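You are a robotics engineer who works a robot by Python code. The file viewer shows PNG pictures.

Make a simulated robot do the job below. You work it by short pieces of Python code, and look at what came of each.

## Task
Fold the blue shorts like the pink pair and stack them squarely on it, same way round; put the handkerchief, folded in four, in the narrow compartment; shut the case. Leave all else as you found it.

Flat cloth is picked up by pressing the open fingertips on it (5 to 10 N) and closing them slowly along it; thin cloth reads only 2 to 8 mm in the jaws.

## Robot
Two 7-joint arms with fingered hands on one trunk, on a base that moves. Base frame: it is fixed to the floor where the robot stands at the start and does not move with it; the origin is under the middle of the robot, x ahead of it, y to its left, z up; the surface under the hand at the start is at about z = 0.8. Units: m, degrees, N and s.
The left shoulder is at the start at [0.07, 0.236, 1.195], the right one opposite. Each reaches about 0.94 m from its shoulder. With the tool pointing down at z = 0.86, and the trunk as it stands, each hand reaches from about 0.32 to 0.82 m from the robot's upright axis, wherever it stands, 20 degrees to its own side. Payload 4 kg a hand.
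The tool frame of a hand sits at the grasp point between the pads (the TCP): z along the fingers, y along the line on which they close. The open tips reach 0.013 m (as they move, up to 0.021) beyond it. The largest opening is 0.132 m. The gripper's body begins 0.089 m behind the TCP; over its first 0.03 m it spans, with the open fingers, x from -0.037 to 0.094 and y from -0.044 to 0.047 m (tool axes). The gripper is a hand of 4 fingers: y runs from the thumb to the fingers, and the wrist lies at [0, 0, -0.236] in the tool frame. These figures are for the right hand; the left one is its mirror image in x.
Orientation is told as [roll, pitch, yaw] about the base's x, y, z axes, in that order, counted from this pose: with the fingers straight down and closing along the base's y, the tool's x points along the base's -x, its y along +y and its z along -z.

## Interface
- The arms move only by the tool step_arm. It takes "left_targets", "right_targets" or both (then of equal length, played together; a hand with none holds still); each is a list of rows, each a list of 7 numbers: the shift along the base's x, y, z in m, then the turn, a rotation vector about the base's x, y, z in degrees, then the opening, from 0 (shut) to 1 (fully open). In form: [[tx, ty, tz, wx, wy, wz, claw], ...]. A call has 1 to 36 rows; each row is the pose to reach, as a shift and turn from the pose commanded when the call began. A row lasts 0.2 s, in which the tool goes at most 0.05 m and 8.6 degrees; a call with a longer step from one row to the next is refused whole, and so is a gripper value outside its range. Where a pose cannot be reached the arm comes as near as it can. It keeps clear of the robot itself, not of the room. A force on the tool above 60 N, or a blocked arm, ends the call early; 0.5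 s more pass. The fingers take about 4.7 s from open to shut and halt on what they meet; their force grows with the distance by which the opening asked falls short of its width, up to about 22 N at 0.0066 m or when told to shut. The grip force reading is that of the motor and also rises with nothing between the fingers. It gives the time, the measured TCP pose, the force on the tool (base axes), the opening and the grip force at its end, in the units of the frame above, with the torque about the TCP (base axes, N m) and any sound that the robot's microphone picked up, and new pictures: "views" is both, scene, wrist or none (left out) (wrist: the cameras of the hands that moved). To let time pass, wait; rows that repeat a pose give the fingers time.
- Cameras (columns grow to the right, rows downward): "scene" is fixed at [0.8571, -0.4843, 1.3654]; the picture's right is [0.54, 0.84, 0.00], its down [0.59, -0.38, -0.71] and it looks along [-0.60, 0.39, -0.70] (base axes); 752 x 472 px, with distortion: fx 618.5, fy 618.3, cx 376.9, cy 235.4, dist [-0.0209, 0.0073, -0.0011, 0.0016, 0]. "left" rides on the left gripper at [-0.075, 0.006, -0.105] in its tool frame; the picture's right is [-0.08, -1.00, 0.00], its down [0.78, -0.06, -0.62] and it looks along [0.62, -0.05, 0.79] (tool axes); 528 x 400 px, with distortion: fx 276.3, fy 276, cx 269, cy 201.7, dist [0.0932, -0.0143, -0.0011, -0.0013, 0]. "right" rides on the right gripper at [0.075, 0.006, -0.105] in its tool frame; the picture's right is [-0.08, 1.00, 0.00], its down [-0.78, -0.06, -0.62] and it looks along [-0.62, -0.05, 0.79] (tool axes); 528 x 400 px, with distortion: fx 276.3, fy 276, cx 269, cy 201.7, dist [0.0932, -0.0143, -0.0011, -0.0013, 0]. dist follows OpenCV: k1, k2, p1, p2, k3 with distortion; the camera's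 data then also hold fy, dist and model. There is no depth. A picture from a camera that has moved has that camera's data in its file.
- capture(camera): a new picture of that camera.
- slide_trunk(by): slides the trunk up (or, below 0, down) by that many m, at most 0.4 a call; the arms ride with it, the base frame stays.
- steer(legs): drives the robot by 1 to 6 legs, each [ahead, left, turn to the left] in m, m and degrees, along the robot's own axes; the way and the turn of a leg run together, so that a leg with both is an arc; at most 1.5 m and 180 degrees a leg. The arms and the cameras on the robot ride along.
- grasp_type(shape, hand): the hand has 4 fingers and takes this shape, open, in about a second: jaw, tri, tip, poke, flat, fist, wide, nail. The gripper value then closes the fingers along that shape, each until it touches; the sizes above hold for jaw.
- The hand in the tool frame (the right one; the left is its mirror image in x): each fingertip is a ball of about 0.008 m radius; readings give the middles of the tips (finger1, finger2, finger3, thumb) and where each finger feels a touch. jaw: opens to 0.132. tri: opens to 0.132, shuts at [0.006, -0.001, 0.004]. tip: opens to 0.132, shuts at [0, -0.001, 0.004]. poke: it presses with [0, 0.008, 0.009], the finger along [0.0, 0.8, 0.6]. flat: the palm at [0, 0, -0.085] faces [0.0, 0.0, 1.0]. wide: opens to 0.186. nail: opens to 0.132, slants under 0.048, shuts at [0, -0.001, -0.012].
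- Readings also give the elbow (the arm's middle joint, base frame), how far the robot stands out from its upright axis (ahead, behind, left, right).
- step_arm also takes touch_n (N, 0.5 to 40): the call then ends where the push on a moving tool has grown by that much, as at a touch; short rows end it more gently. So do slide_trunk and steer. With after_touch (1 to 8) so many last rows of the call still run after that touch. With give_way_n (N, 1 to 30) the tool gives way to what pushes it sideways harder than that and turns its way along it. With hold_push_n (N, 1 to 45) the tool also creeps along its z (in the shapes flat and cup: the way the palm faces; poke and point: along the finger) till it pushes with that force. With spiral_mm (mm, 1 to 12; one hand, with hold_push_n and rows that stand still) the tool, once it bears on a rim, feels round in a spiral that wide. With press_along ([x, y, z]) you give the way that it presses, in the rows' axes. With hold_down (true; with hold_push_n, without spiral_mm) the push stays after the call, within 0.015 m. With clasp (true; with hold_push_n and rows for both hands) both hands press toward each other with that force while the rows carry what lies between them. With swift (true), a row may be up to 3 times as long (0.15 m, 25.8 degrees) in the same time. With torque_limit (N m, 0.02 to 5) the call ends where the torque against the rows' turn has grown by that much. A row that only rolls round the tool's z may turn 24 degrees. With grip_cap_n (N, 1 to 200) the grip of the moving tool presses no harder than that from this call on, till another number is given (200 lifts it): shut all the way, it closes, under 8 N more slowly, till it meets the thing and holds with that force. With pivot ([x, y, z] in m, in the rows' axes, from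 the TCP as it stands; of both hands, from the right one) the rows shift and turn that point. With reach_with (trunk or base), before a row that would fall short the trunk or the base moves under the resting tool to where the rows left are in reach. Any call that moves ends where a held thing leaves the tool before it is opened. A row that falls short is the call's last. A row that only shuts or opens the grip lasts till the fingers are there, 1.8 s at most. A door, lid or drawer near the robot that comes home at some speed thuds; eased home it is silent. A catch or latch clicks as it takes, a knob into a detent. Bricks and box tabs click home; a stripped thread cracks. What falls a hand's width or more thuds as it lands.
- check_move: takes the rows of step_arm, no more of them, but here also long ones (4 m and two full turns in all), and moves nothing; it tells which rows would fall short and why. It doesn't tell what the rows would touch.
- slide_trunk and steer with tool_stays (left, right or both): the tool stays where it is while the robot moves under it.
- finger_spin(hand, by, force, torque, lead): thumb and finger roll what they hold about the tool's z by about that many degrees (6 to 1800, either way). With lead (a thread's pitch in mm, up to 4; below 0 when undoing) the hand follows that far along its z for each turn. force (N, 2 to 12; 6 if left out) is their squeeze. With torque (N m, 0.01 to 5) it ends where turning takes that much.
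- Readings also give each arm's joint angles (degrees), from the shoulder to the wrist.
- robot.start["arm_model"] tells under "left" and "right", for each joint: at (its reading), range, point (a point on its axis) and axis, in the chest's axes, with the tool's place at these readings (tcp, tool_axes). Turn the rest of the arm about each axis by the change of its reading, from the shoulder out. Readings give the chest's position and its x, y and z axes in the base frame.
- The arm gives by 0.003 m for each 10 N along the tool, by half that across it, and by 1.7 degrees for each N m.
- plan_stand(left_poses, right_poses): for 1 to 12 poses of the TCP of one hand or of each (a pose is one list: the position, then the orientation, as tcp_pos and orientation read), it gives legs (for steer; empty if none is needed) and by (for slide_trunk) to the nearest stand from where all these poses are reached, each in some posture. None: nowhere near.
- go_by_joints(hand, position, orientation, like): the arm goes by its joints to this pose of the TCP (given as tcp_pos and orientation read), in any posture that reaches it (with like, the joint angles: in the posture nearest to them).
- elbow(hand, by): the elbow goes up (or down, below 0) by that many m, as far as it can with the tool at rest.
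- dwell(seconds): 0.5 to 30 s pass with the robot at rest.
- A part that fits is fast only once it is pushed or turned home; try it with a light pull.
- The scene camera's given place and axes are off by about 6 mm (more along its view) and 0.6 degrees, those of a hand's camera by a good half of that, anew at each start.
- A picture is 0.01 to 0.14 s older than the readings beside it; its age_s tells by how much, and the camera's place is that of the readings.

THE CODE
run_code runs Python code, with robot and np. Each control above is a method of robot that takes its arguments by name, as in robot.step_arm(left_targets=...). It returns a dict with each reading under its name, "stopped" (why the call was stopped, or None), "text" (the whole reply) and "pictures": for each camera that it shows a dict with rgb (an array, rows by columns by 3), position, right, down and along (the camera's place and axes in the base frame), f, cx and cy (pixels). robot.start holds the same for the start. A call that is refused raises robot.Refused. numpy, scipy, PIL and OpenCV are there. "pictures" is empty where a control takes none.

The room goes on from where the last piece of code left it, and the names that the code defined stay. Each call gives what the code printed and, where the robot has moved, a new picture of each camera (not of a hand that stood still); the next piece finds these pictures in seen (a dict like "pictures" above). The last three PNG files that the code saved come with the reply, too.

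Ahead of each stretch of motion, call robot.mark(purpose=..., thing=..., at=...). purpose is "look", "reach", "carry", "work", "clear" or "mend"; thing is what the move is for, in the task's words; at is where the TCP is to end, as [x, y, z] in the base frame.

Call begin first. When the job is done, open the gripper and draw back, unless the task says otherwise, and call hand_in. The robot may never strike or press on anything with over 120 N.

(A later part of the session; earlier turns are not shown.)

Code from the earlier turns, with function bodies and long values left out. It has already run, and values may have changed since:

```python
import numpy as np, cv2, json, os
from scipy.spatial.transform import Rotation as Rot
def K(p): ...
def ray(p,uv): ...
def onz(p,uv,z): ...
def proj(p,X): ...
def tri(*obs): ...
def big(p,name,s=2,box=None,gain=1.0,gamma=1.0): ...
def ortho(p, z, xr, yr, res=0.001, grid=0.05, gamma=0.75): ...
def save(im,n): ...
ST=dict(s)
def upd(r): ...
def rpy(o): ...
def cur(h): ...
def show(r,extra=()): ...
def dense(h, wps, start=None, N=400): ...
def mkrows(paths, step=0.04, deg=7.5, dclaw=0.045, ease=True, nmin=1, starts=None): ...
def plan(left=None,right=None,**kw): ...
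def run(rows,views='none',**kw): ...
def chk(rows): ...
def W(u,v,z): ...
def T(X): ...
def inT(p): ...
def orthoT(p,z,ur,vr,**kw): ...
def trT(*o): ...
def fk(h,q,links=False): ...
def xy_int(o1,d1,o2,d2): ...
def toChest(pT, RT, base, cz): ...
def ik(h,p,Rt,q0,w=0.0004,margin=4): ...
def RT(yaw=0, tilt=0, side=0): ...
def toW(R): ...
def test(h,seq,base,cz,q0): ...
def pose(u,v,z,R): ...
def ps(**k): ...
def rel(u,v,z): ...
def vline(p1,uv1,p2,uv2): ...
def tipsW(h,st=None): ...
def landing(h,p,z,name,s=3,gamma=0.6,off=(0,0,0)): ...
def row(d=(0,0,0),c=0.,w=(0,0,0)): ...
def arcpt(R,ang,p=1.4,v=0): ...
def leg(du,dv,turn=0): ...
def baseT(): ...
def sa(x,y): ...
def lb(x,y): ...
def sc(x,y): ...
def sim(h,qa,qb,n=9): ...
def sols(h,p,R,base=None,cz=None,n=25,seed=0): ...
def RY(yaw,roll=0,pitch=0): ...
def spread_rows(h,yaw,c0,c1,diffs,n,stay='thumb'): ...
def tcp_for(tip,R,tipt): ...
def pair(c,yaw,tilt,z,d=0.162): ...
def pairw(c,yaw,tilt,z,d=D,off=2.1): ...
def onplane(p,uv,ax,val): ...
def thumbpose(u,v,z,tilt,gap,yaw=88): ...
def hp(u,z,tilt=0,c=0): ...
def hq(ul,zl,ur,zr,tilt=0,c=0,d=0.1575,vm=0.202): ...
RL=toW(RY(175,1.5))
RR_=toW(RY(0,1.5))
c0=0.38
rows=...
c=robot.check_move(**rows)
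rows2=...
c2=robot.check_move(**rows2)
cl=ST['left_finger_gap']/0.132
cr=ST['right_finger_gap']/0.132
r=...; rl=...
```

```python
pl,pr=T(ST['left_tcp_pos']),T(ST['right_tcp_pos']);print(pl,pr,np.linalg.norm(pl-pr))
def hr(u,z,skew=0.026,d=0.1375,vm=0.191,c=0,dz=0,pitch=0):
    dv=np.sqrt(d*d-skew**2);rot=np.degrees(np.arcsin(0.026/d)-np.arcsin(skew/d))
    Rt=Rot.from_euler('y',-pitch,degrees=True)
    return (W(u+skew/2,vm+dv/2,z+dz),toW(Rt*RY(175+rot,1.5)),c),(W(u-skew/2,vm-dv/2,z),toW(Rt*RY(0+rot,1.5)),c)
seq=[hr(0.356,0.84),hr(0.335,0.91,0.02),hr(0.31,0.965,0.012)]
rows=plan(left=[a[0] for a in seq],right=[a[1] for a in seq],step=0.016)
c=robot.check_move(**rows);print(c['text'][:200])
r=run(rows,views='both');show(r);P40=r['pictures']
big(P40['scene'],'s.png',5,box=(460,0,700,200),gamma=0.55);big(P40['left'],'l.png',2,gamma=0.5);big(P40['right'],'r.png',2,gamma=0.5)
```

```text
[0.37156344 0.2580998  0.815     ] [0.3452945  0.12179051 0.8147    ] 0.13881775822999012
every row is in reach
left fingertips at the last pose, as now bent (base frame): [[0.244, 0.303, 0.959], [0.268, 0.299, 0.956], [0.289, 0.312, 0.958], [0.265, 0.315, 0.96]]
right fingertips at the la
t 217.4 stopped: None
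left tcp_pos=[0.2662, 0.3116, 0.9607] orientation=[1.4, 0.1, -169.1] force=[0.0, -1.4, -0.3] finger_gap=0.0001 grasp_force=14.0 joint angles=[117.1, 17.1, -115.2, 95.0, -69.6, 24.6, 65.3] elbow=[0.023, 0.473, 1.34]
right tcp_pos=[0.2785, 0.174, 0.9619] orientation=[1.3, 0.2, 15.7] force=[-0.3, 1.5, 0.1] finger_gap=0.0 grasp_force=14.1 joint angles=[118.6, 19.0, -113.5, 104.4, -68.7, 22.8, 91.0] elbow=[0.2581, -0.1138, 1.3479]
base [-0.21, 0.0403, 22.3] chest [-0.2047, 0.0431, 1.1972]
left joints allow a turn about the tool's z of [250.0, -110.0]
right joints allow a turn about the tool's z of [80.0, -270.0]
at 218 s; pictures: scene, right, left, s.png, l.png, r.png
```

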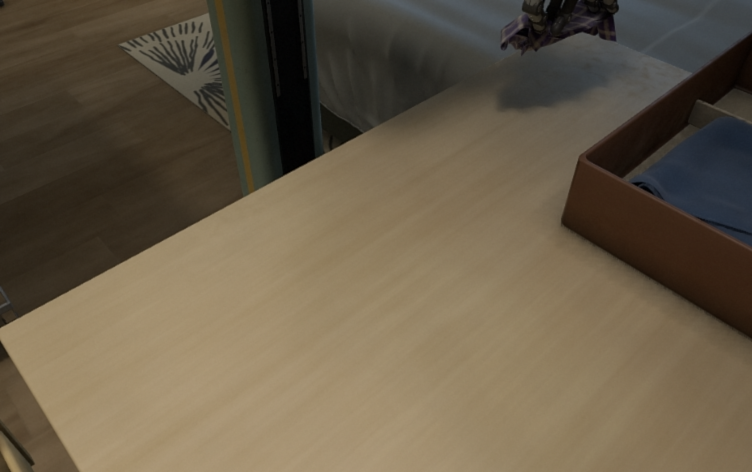

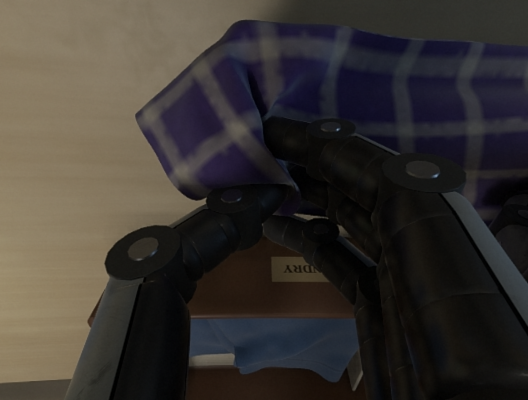

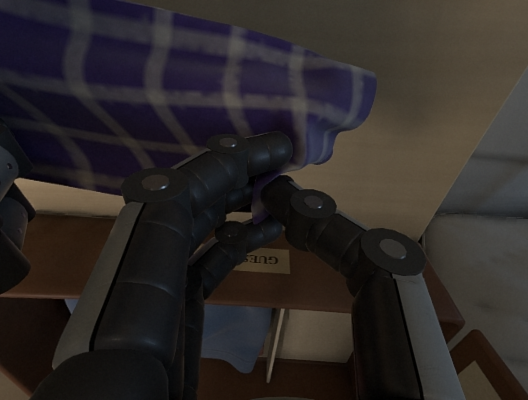

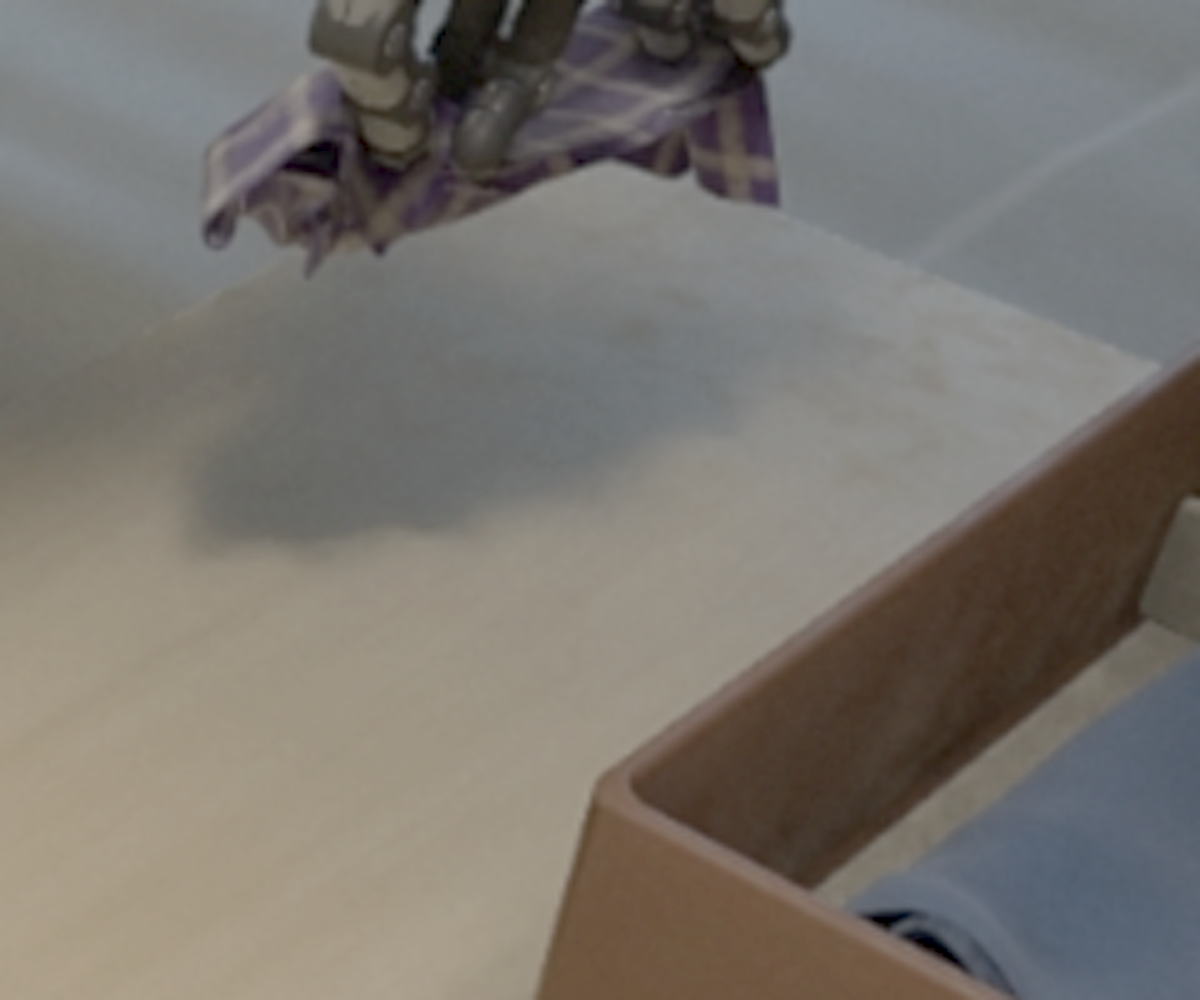

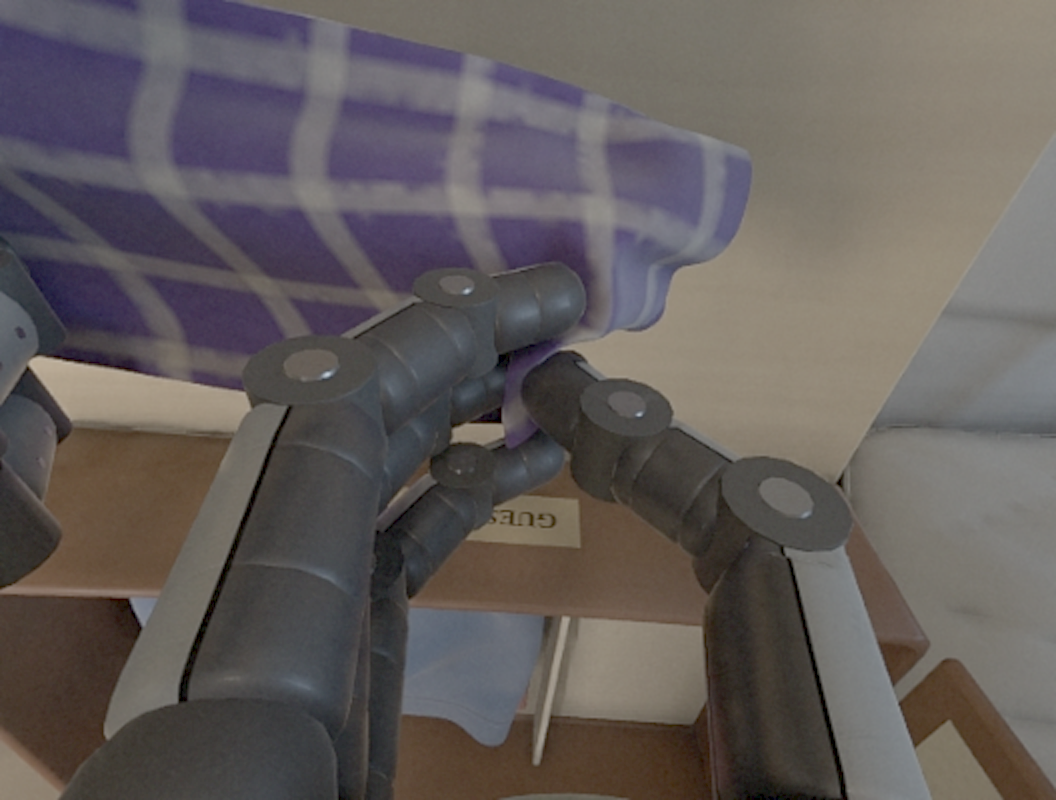

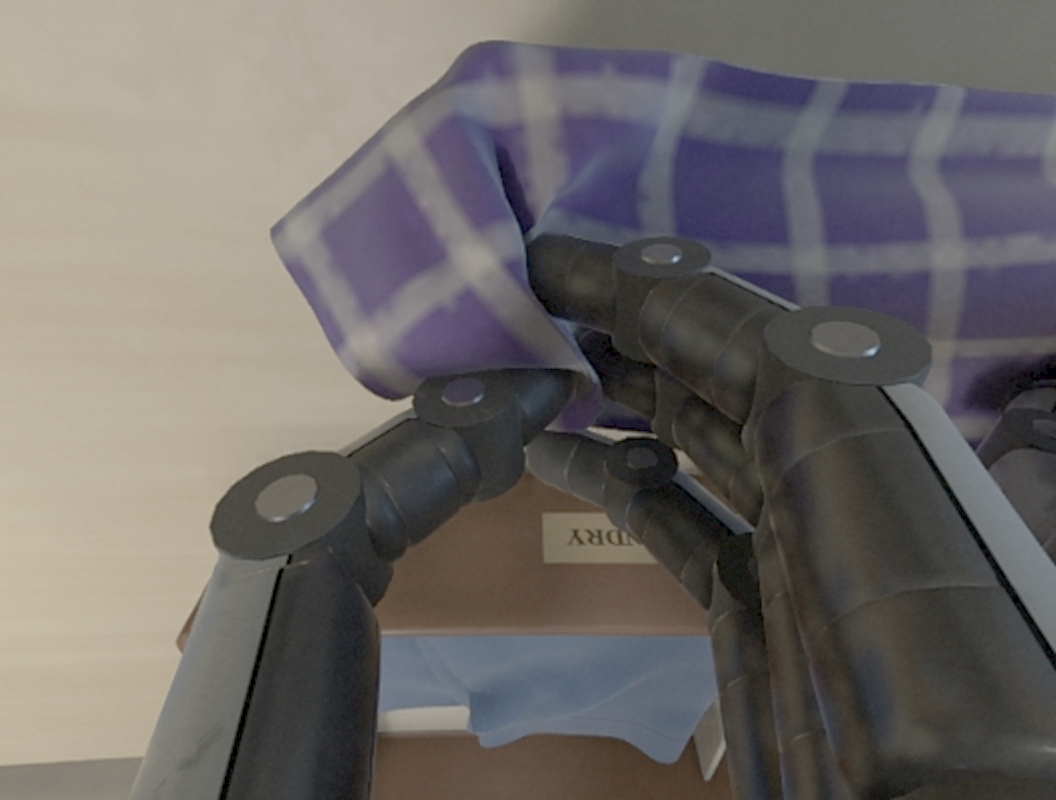

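```python
seq=[hr(0.36,0.985,0.008,pitch=25),hr(0.41,1.0,0.004,pitch=50),hr(0.435,1.01,0.0,pitch=72)]
rows=plan(left=[a[0] for a in seq],right=[a[1] for a in seq],step=0.03,deg=7.5)
c=robot.check_move(**rows);print(c['text'][:600],len(rows['left_targets']))
b=tuple(baseT())
for i,h in enumerate(('left','right')):
    test(h,[(T(a[i][0]),toW(Rot.identity()).inv()*a[i][1]) for a in seq],b,1.197,np.array(ST[h+'_joint angles']))
```

```text
every row is in reach
left fingertips at the last pose, as now bent (base frame): [[0.378, 0.327, 0.988], [0.391, 0.319, 1.009], [0.391, 0.334, 1.031], [0.383, 0.334, 1.009]]
right fingertips at the last pose, as now bent (base frame): [[0.403, 0.193, 0.987], [0.409, 0.209, 1.005], [0.415, 0.201, 1.03], [0.409, 0.192, 1.01]] 11
left [0.36 0.26 0.98] err 0.000 0.0 [ 119.   24. -114.  108.  -61.   -2.   74.] elbow [0.36 0.35 1.34]
left [0.41 0.26 1.  ] err 0.000 0.0 [ 116.   27. -118.  115.  -50.  -33.   75.] elbow [0.36 0.37 1.33]
left [0.44 0.26 1.01] err 0.000 0.0 [ 117.   22. -136.  119.  -18.  -61.   65.] elbow [0.37 0.35 1.33]
right [0.36 0.12 0.98] err 0.000 0.0 [ 123.   17. -116.  113.  -69.   -1.   97.] elbow [ 0.36 -0.31  1.37]
right [0.41 0.12 1.  ] err 0.000 0.0 [ 124.    9. -123.  117.  -72.  -27.  108.] elbow [ 0.36 -0.26  1.38]
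right [0.43 0.12 1.01] err 0.000 0.0 [ 124.  -10. -139.  116.  -80.  -43.  134.] elbow [ 0.36 -0.15  1.37]
at 218 s; pictures: scene
```

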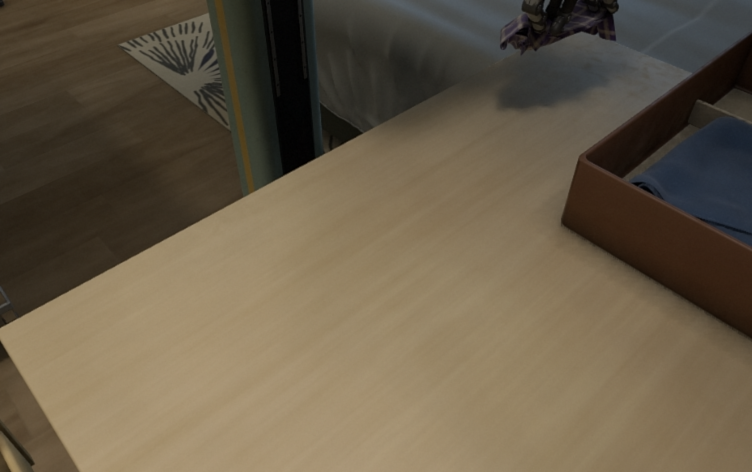

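```python
seq=[hr(0.35,0.975,0.008,pitch=25),hr(0.39,0.985,0.004,pitch=50),hr(0.41,0.985,0.0,pitch=70)]
rows=plan(left=[a[0] for a in seq],right=[a[1] for a in seq],step=0.03,deg=7.5)
c=robot.check_move(**rows);print(c['text'][:100])
if 'every row is in reach' in c['text']:
    r=run(rows,views='both');show(r);P41=r['pictures']
    big(P41['scene'],'s.png',5,box=(490,0,730,200),gamma=0.5);big(P41['left'],'l.png',2,gamma=0.5);big(P41['right'],'r.png',2,gamma=0.5)
```

```text
every row is in reach
left fingertips at the last pose, as now bent (base frame): [[0.353, 0.323, 0.
t 221.2 stopped: None
left tcp_pos=[0.3585, 0.327, 0.9848] orientation=[16.8, 69.0, -153.7] force=[0.0, -0.1, -0.2] finger_gap=0.0001 grasp_force=14.1 joint angles=[111.8, 26.7, -131.5, 122.8, -19.2, -64.8, 59.2] elbow=[-0.0029, 0.5269, 1.298]
right tcp_pos=[0.3822, 0.1916, 0.9843] orientation=[-27.0, -67.0, 40.3] force=[0.8, 0.1, 0.1] finger_gap=0.0 grasp_force=13.9 joint angles=[122.5, -14.4, -139.1, 118.9, -84.0, -40.4, 141.8] elbow=[0.1749, 0.06, 1.356]
base [-0.21, 0.0403, 22.3] chest [-0.2055, 0.0438, 1.1973]
left joints allow a turn about the tool's z of [260.0, -270.0]
right joints allow a turn about the tool's z of [30.0, -50.0]
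at 221 s; pictures: scene, right, left, s.png, l.png, r.png
```

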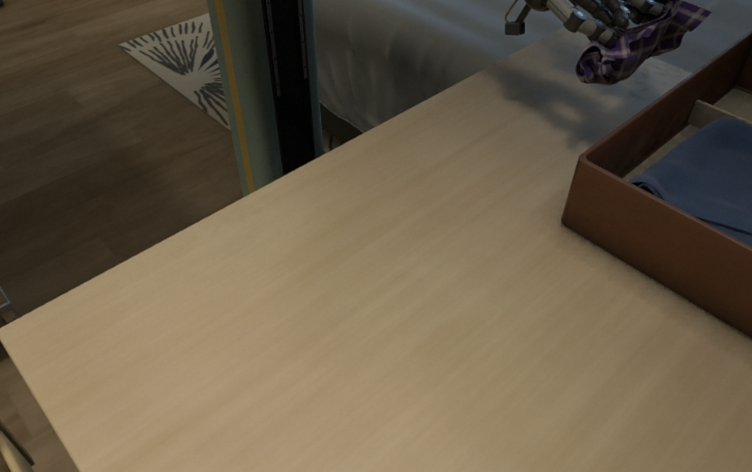

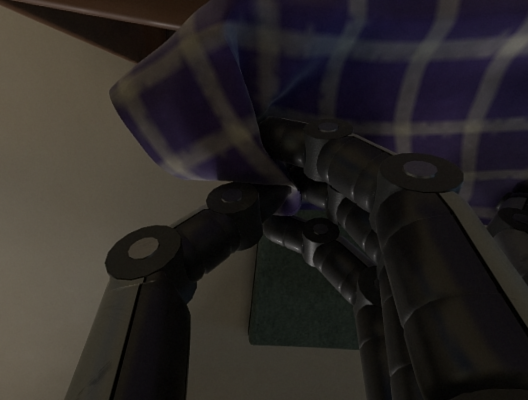

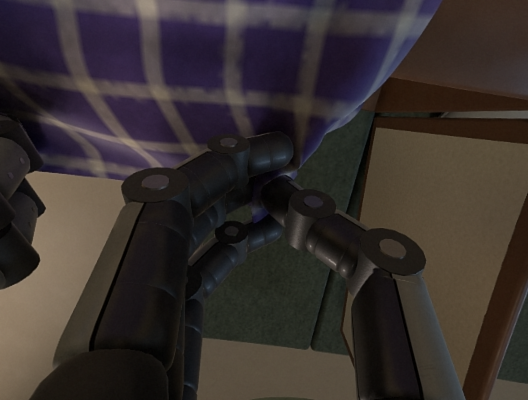

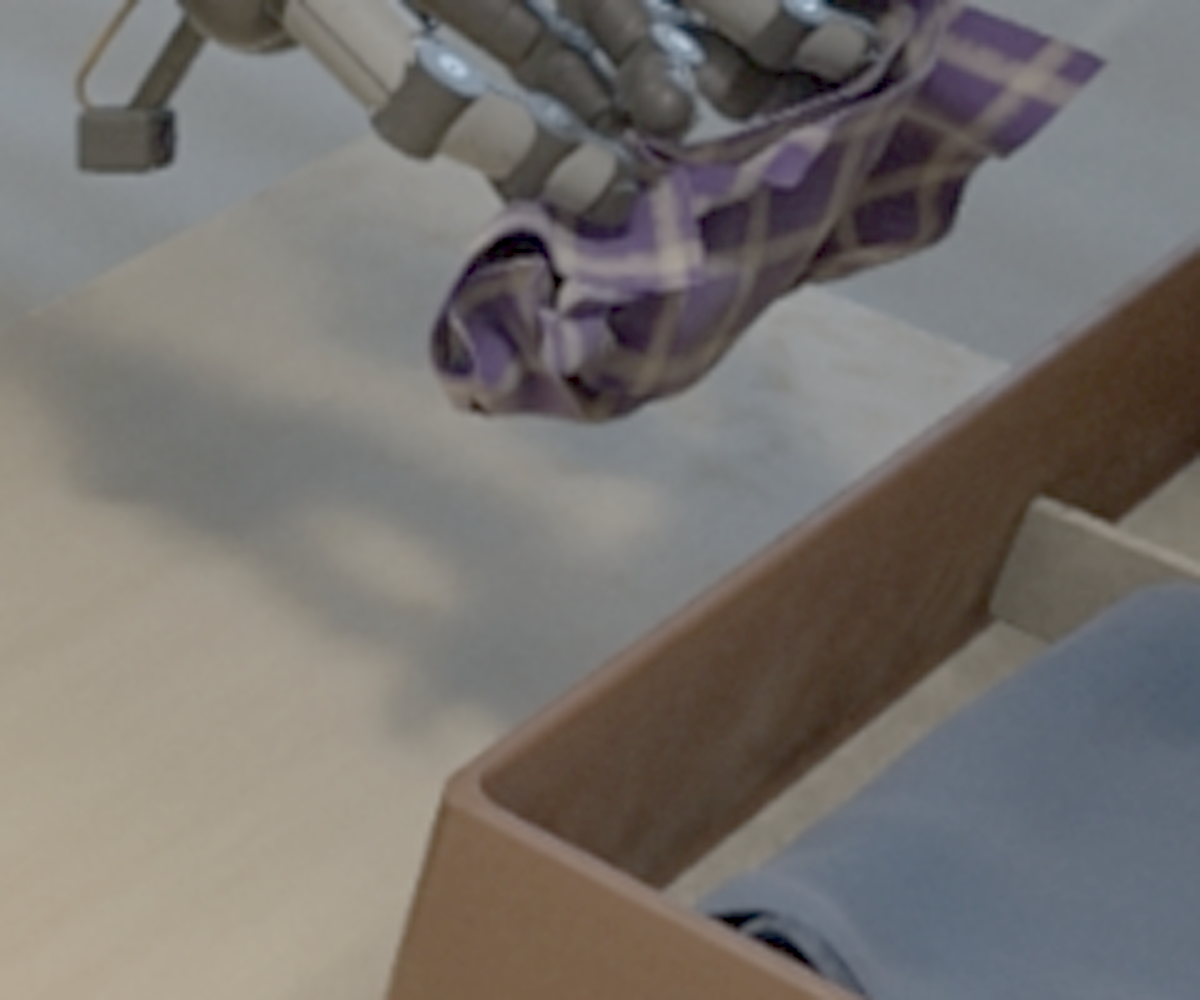

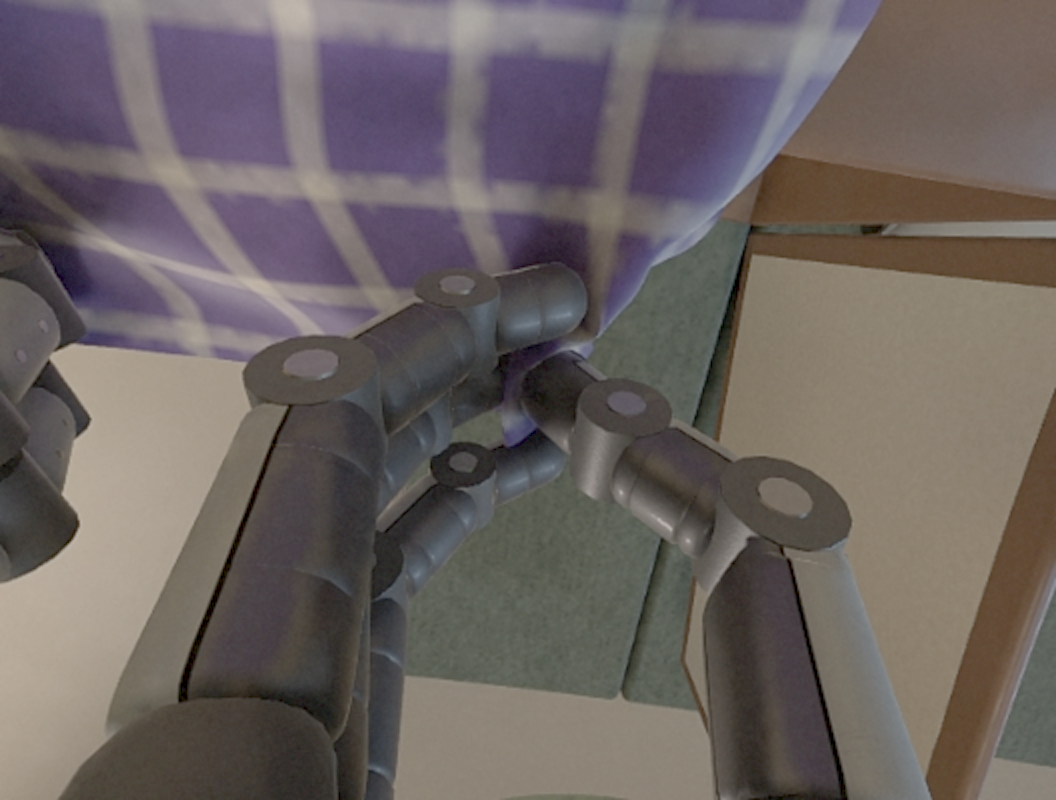

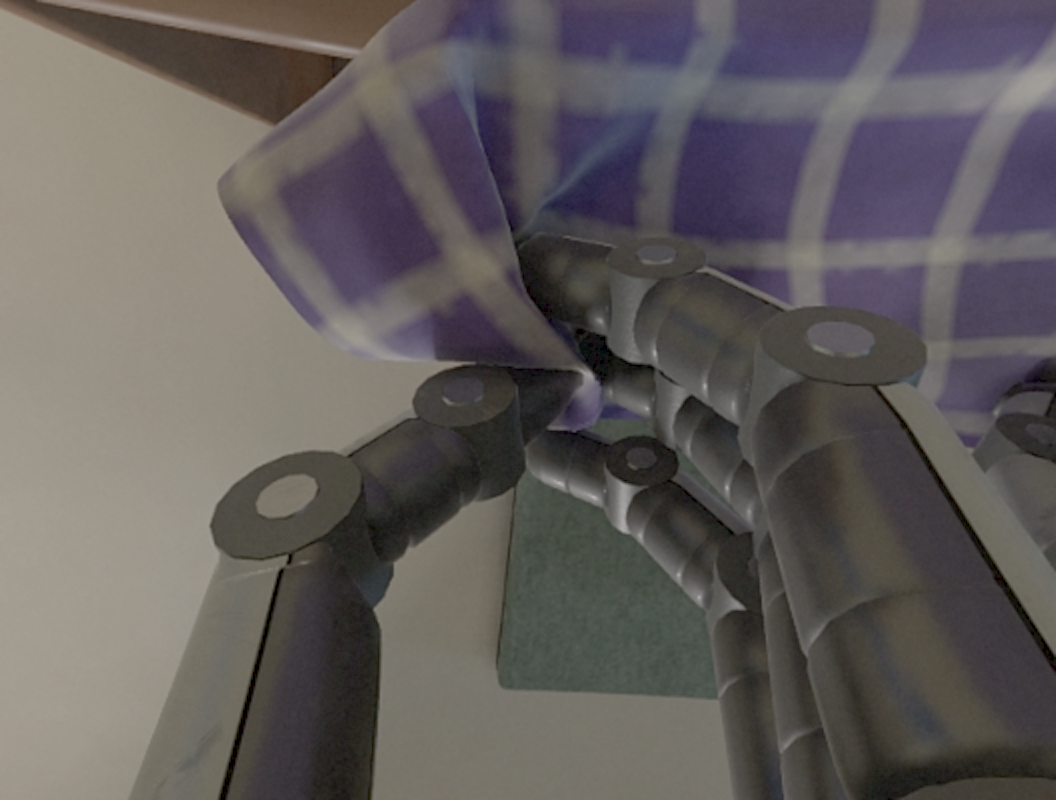

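```python
ims=[robot.capture(camera='scene')['pictures']['scene']['rgb'].astype(float) for i in range(6)]
av=np.mean(ims,0).astype(np.uint8)
big(av,'s.png',10,box=(565,0,720,100),gamma=0.45)
```

```text
at 221 s; pictures: s.png
```

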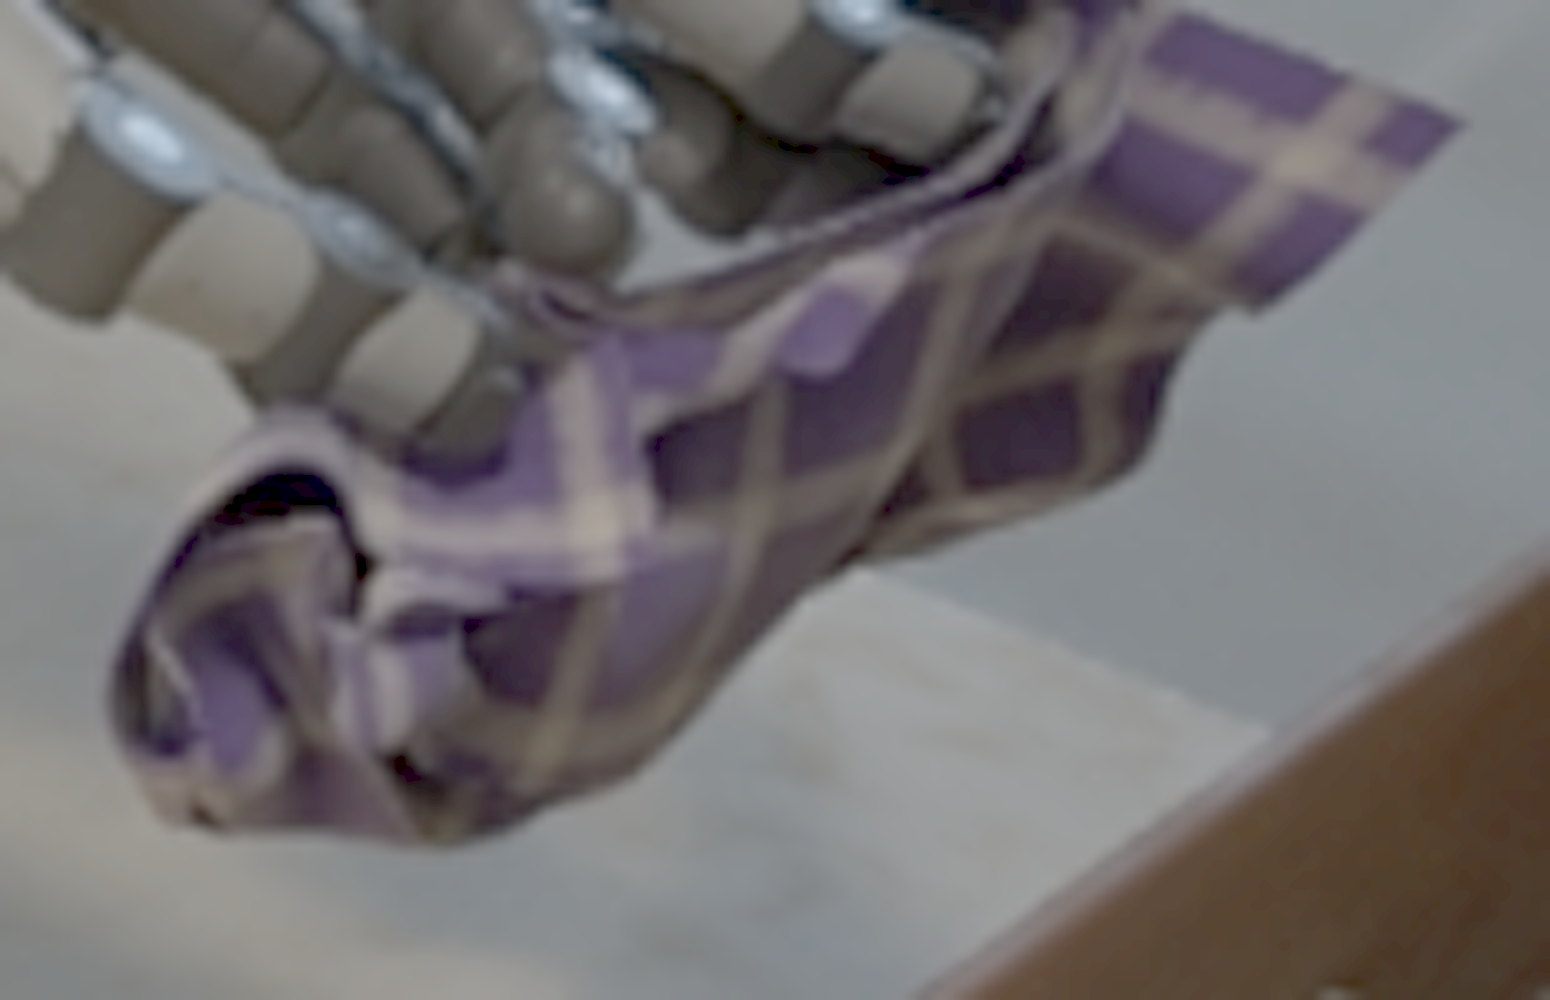

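```python
rl=[row((0,0,z),0) for z in (0.045,0.09,0.0,0.09,0.0,0.0)]
rows={'left_targets':rl,'right_targets':rl}
c=robot.check_move(**rows);print(c['text'][:400])
if 'every row is in reach' in c['text']:
    r=run(rows,views='both',swift=True);show(r);P42=r['pictures']
    ims=[robot.capture(camera='scene')['pictures']['scene']['rgb'].astype(float) for i in range(4)]
    big(np.mean(ims,0).astype(np.uint8),'s.png',8,box=(555,0,730,130),gamma=0.45)
```

```text
every row is in reach
left fingertips at the last pose, as now bent (base frame): [[0.353, 0.323, 0.963], [0.366, 0.315, 0.984], [0.368, 0.33, 1.006], [0.359, 0.33, 0.984]]
right fingertips at the last pose, as now bent (base frame): [[0.378, 0.188, 0.962], [0.385, 0.205, 0.98], [0.391, 0.197, 1.005], [0.384, 0.189, 0.985]]
t 223.3 stopped: None
left tcp_pos=[0.3578, 0.3268, 0.9852] orientation=[16.8, 69.1, -153.6] force=[0.1, -0.3, -0.6] finger_gap=0.0 grasp_force=13.6 joint angles=[110.9, 27.7, -130.4, 122.8, -19.1, -64.9, 57.7] elbow=[-0.0048, 0.5309, 1.292]
right tcp_pos=[0.3815, 0.1908, 0.9846] orientation=[-26.6, -67.3, 39.9] force=[0.5, 0.6, 0.5] finger_gap=0.0 grasp_force=14.0 joint angles=[124.8, -17.1, -141.4, 119.4, -80.4, -39.0, 143.1] elbow=[0.1601, 0.0688, 1.3629]
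base [-0.2102, 0.0402, 22.3] chest [-0.2062, 0.0433, 1.197]
left joints allow a turn about the tool's z of [260.0, -270.0]
right joints allow a turn about the tool's z of [30.0, -20.0]
at 224 s; pictures: scene, s.png
```

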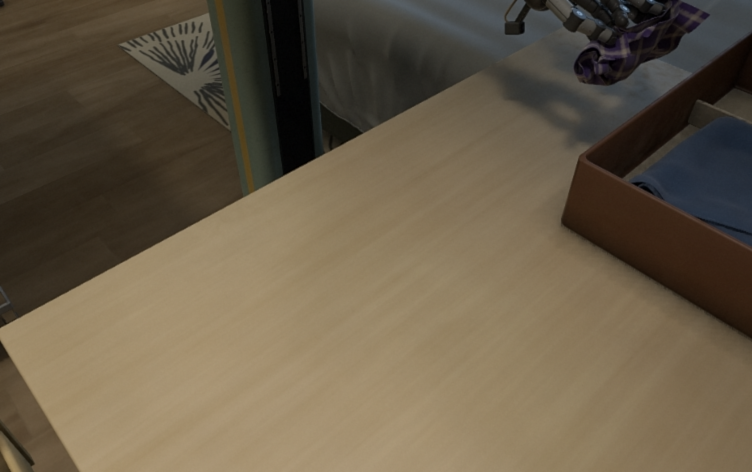

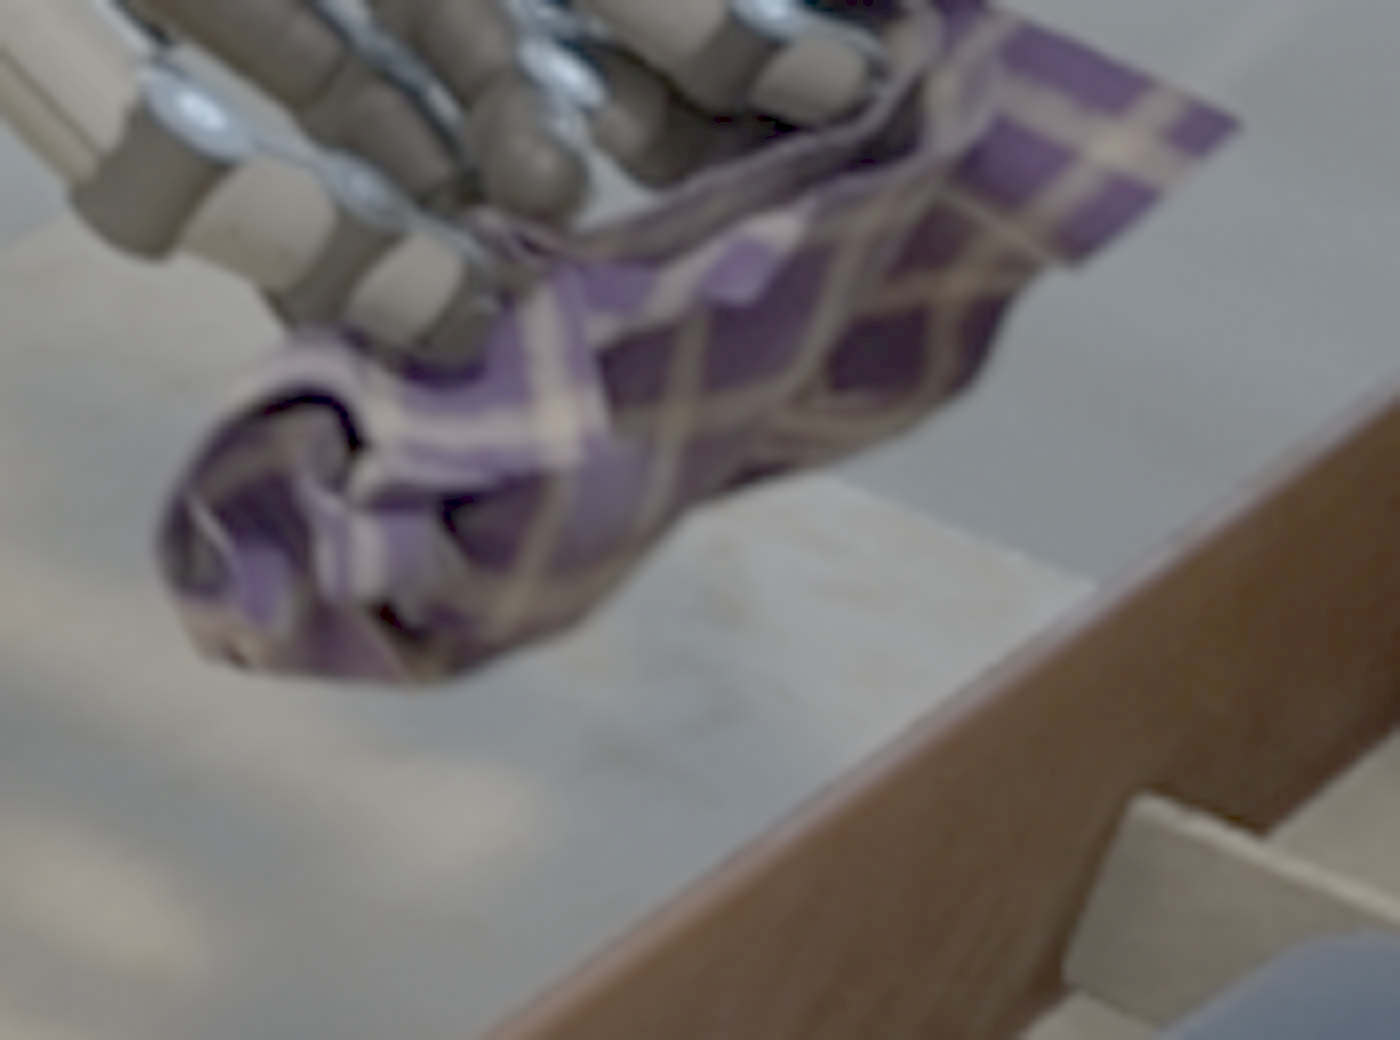

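```python
seq=[hr(0.345,0.96,0.002,pitch=48),hr(0.305,0.915,0.006,pitch=28),hr(0.32,0.875,0.01,pitch=14),hr(0.348,0.84,0.014,pitch=4),hr(0.368,0.822,0.014,pitch=0)]
rows=plan(left=[a[0] for a in seq],right=[a[1] for a in seq],step=0.02,deg=7)
c=robot.check_move(**rows);print(c['text'][:300])
if 'every row is in reach' in c['text']:
    r=run(rows,views='both');show(r);P43=r['pictures']
    big(P43['scene'],'s.png',5,box=(460,0,700,200),gamma=0.5);big(P43['left'],'l.png',2,gamma=0.5);big(P43['right'],'r.png',2,gamma=0.5)
```

```text
every row is in reach
left fingertips at the last pose, as now bent (base frame): [[0.302, 0.316, 0.82], [0.327, 0.308, 0.816], [0.347, 0.324, 0.82], [0.324, 0.324, 0.821]]
right fingertips at the last pose, as now bent (base frame): [[0.312, 0.18, 0.819], [0.331, 0.197, 0.815], [0.357, 0.19, 0.82],
t 227.1 stopped: None
left tcp_pos=[0.3249, 0.3203, 0.8216] orientation=[1.6, 0.2, -169.8] force=[0.1, -0.4, -0.3] finger_gap=0.0 grasp_force=14.2 joint angles=[97.3, 9.8, -115.5, 73.2, -67.1, 14.3, 52.5] elbow=[0.0741, 0.4459, 1.2281]
right tcp_pos=[0.3347, 0.183, 0.8221] orientation=[1.7, -0.2, 15.2] force=[-0.3, 0.4, 0.4] finger_gap=0.0 grasp_force=14.1 joint angles=[106.3, 13.4, -127.0, 90.4, -54.9, 15.4, 84.1] elbow=[0.2769, -0.074, 1.2761]
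base [-0.21, 0.0403, 22.3] chest [-0.2043, 0.0435, 1.1974]
left joints allow a turn about the tool's z of [240.0, -130.0]
right joints allow a turn about the tool's z of [100.0, -260.0]
at 227 s; pictures: scene, right, left, s.png, l.png, r.png
```

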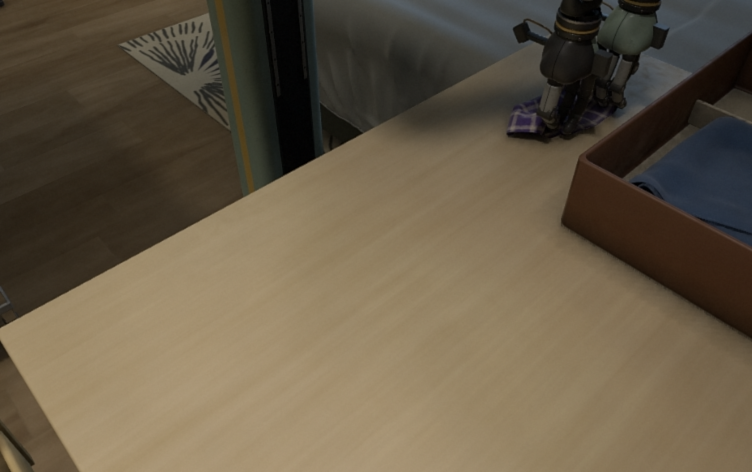

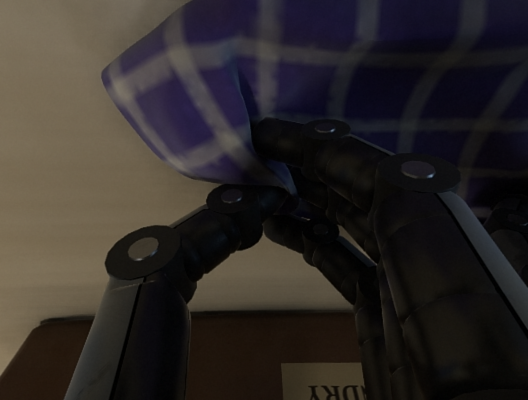

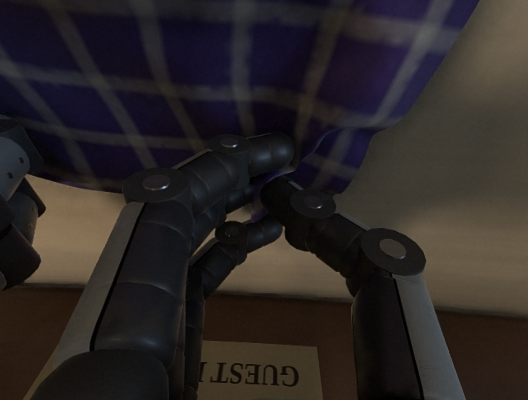

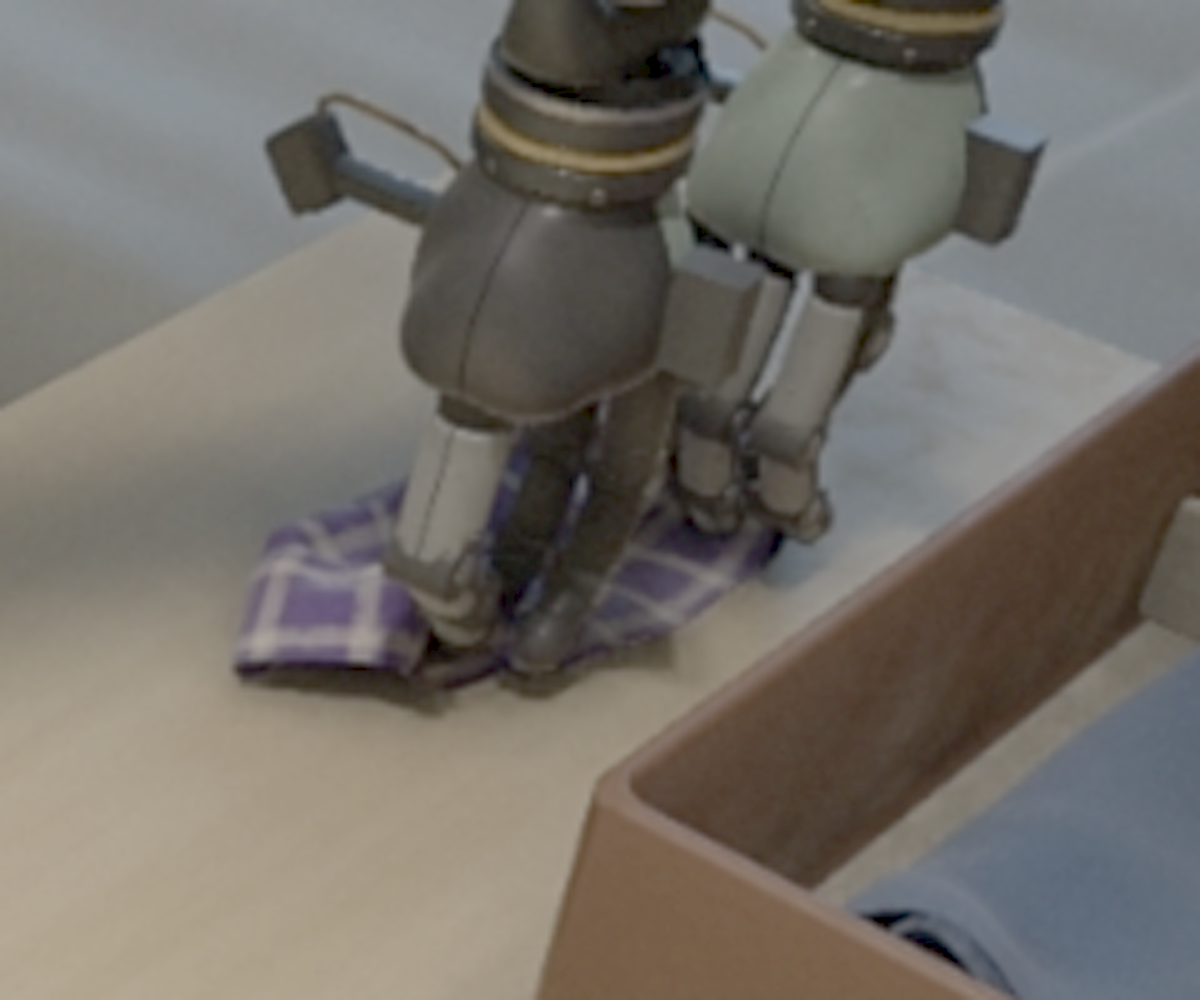

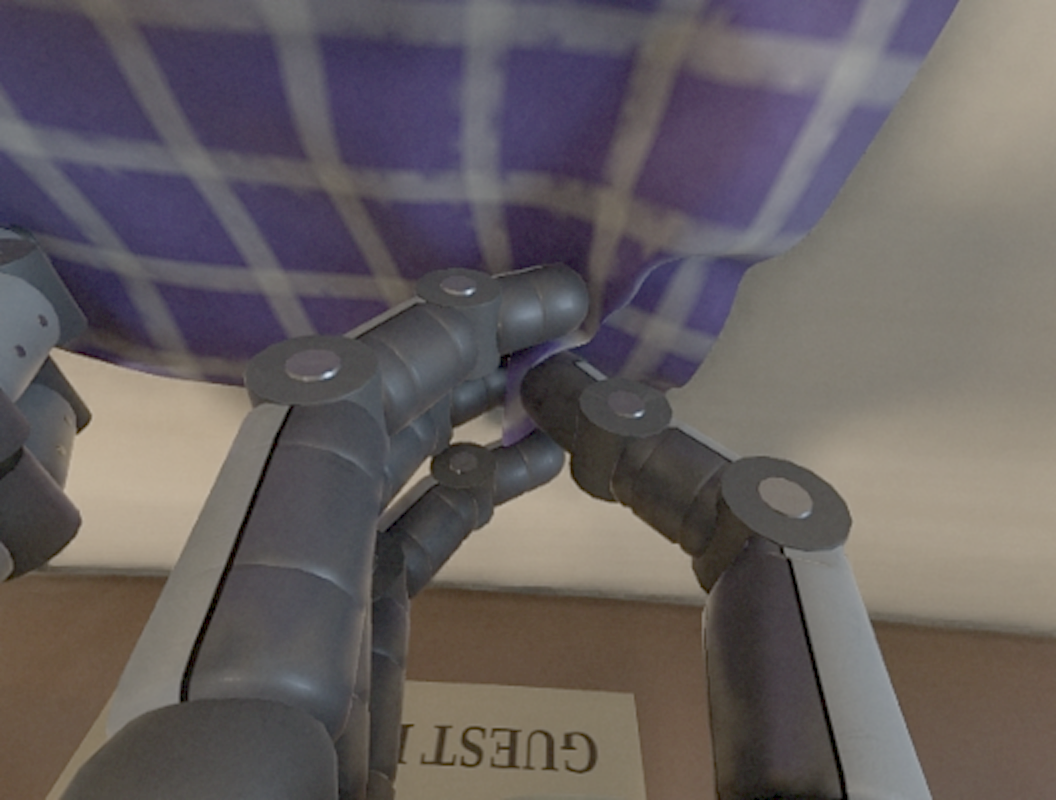

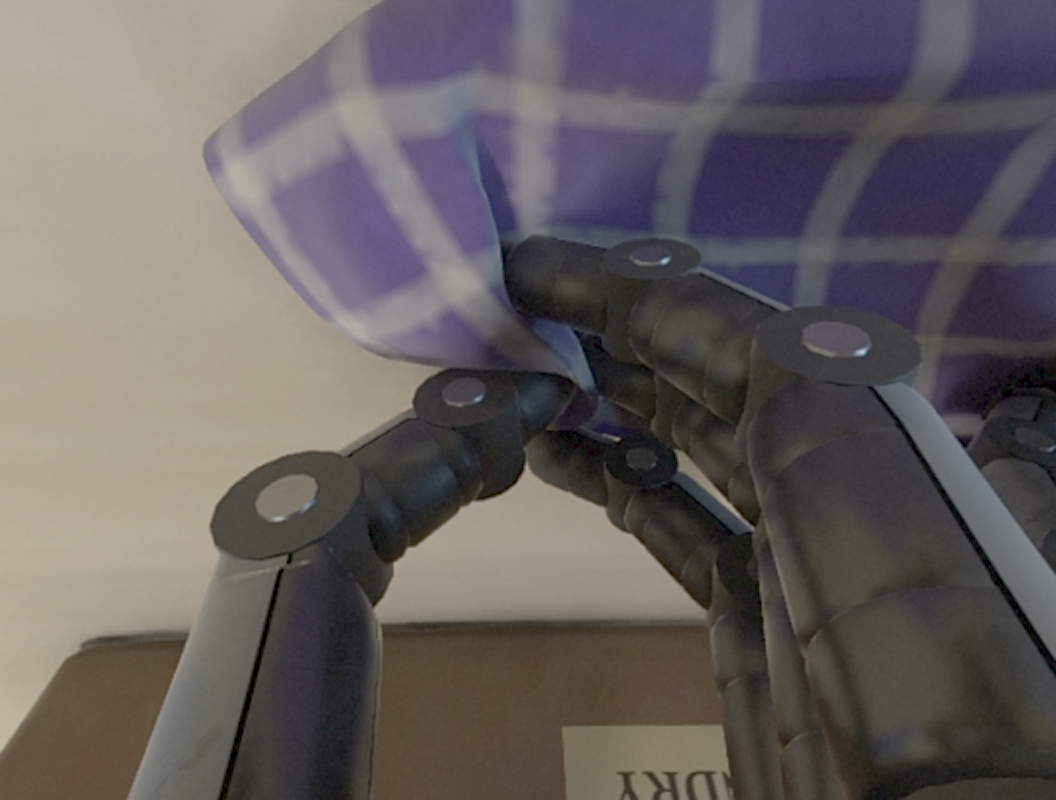

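```python
r=run({'left_targets':[row((0,0,-0.004),0)]*3,'right_targets':[row((0,0,-0.004),0)]*3},hold_push_n=3);show(r)
fs=list(np.linspace(0,1,11)[1:])
rl=[row((-0.002*f,0.021*f,0),0.34*f) for f in fs];rr=[row((0.002*f,-0.021*f,0),0.34*f) for f in fs]
r=run({'left_targets':rl,'right_targets':rr},hold_push_n=3,views='both');show(r);P44=r['pictures']
big(P44['scene'],'s.png',5,box=(460,0,700,200),gamma=0.5);big(P44['left'],'l.png',2,gamma=0.5);big(P44['right'],'r.png',2,gamma=0.5)
```

```text
t 227.9 stopped: None
left tcp_pos=[0.3247, 0.3202, 0.8172] orientation=[1.6, 0.3, -169.8] force=[0.0, 0.3, 3.9] finger_gap=0.0 grasp_force=14.2 joint angles=[96.8, 9.8, -115.6, 73.0, -66.7, 13.9, 52.4] elbow=[0.074, 0.4459, 1.2251]
right tcp_pos=[0.3343, 0.1832, 0.8179] orientation=[1.8, -0.2, 15.2] force=[-0.6, 0.2, 3.6] finger_gap=0.0 grasp_force=14.0 joint angles=[105.7, 13.3, -127.1, 90.1, -54.6, 15.0, 84.0] elbow=[0.2767, -0.0729, 1.2729]
base [-0.21, 0.0403, 22.3] chest [-0.205, 0.043, 1.1975]
left_mean force [-0.08, 0.11, 3.04]
right_mean force [-0.59, 0.25, 3.28]
left joints allow a turn about the tool's z of [240.0, -130.0]
right joints allow a turn about the tool's z of [100.0, -260.0]
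t 230.4 stopped: None
left tcp_pos=[0.3199, 0.3391, 0.8164] orientation=[1.1, 0.0, -169.8] force=[0.5, -1.6, 3.1] finger_gap=0.0497 grasp_force=13.4 joint angles=[97.0, 11.6, -116.1, 73.3, -67.0, 14.0, 50.8] elbow=[0.0689, 0.456, 1.2259]
right tcp_pos=[0.3408, 0.1629, 0.8167] orientation=[1.7, -0.3, 15.2] force=[-0.3, 1.0, 2.9] finger_gap=0.0486 grasp_force=0.1 joint angles=[106.1, 16.1, -127.8, 92.1, -54.6, 14.1, 82.7] elbow=[0.2799, -0.0901, 1.2739]
base [-0.21, 0.0403, 22.3] chest [-0.2046, 0.0429, 1.1974]
right_touch [None, None, None, [-0.0006, -0.04, 0.0132]]
left joints allow a turn about the tool's z of [240.0, -130.0]
right joints allow a turn about the tool's z of [100.0, -260.0]
at 231 s; pictures: scene, right, left, s.png, l.png, r.png
```

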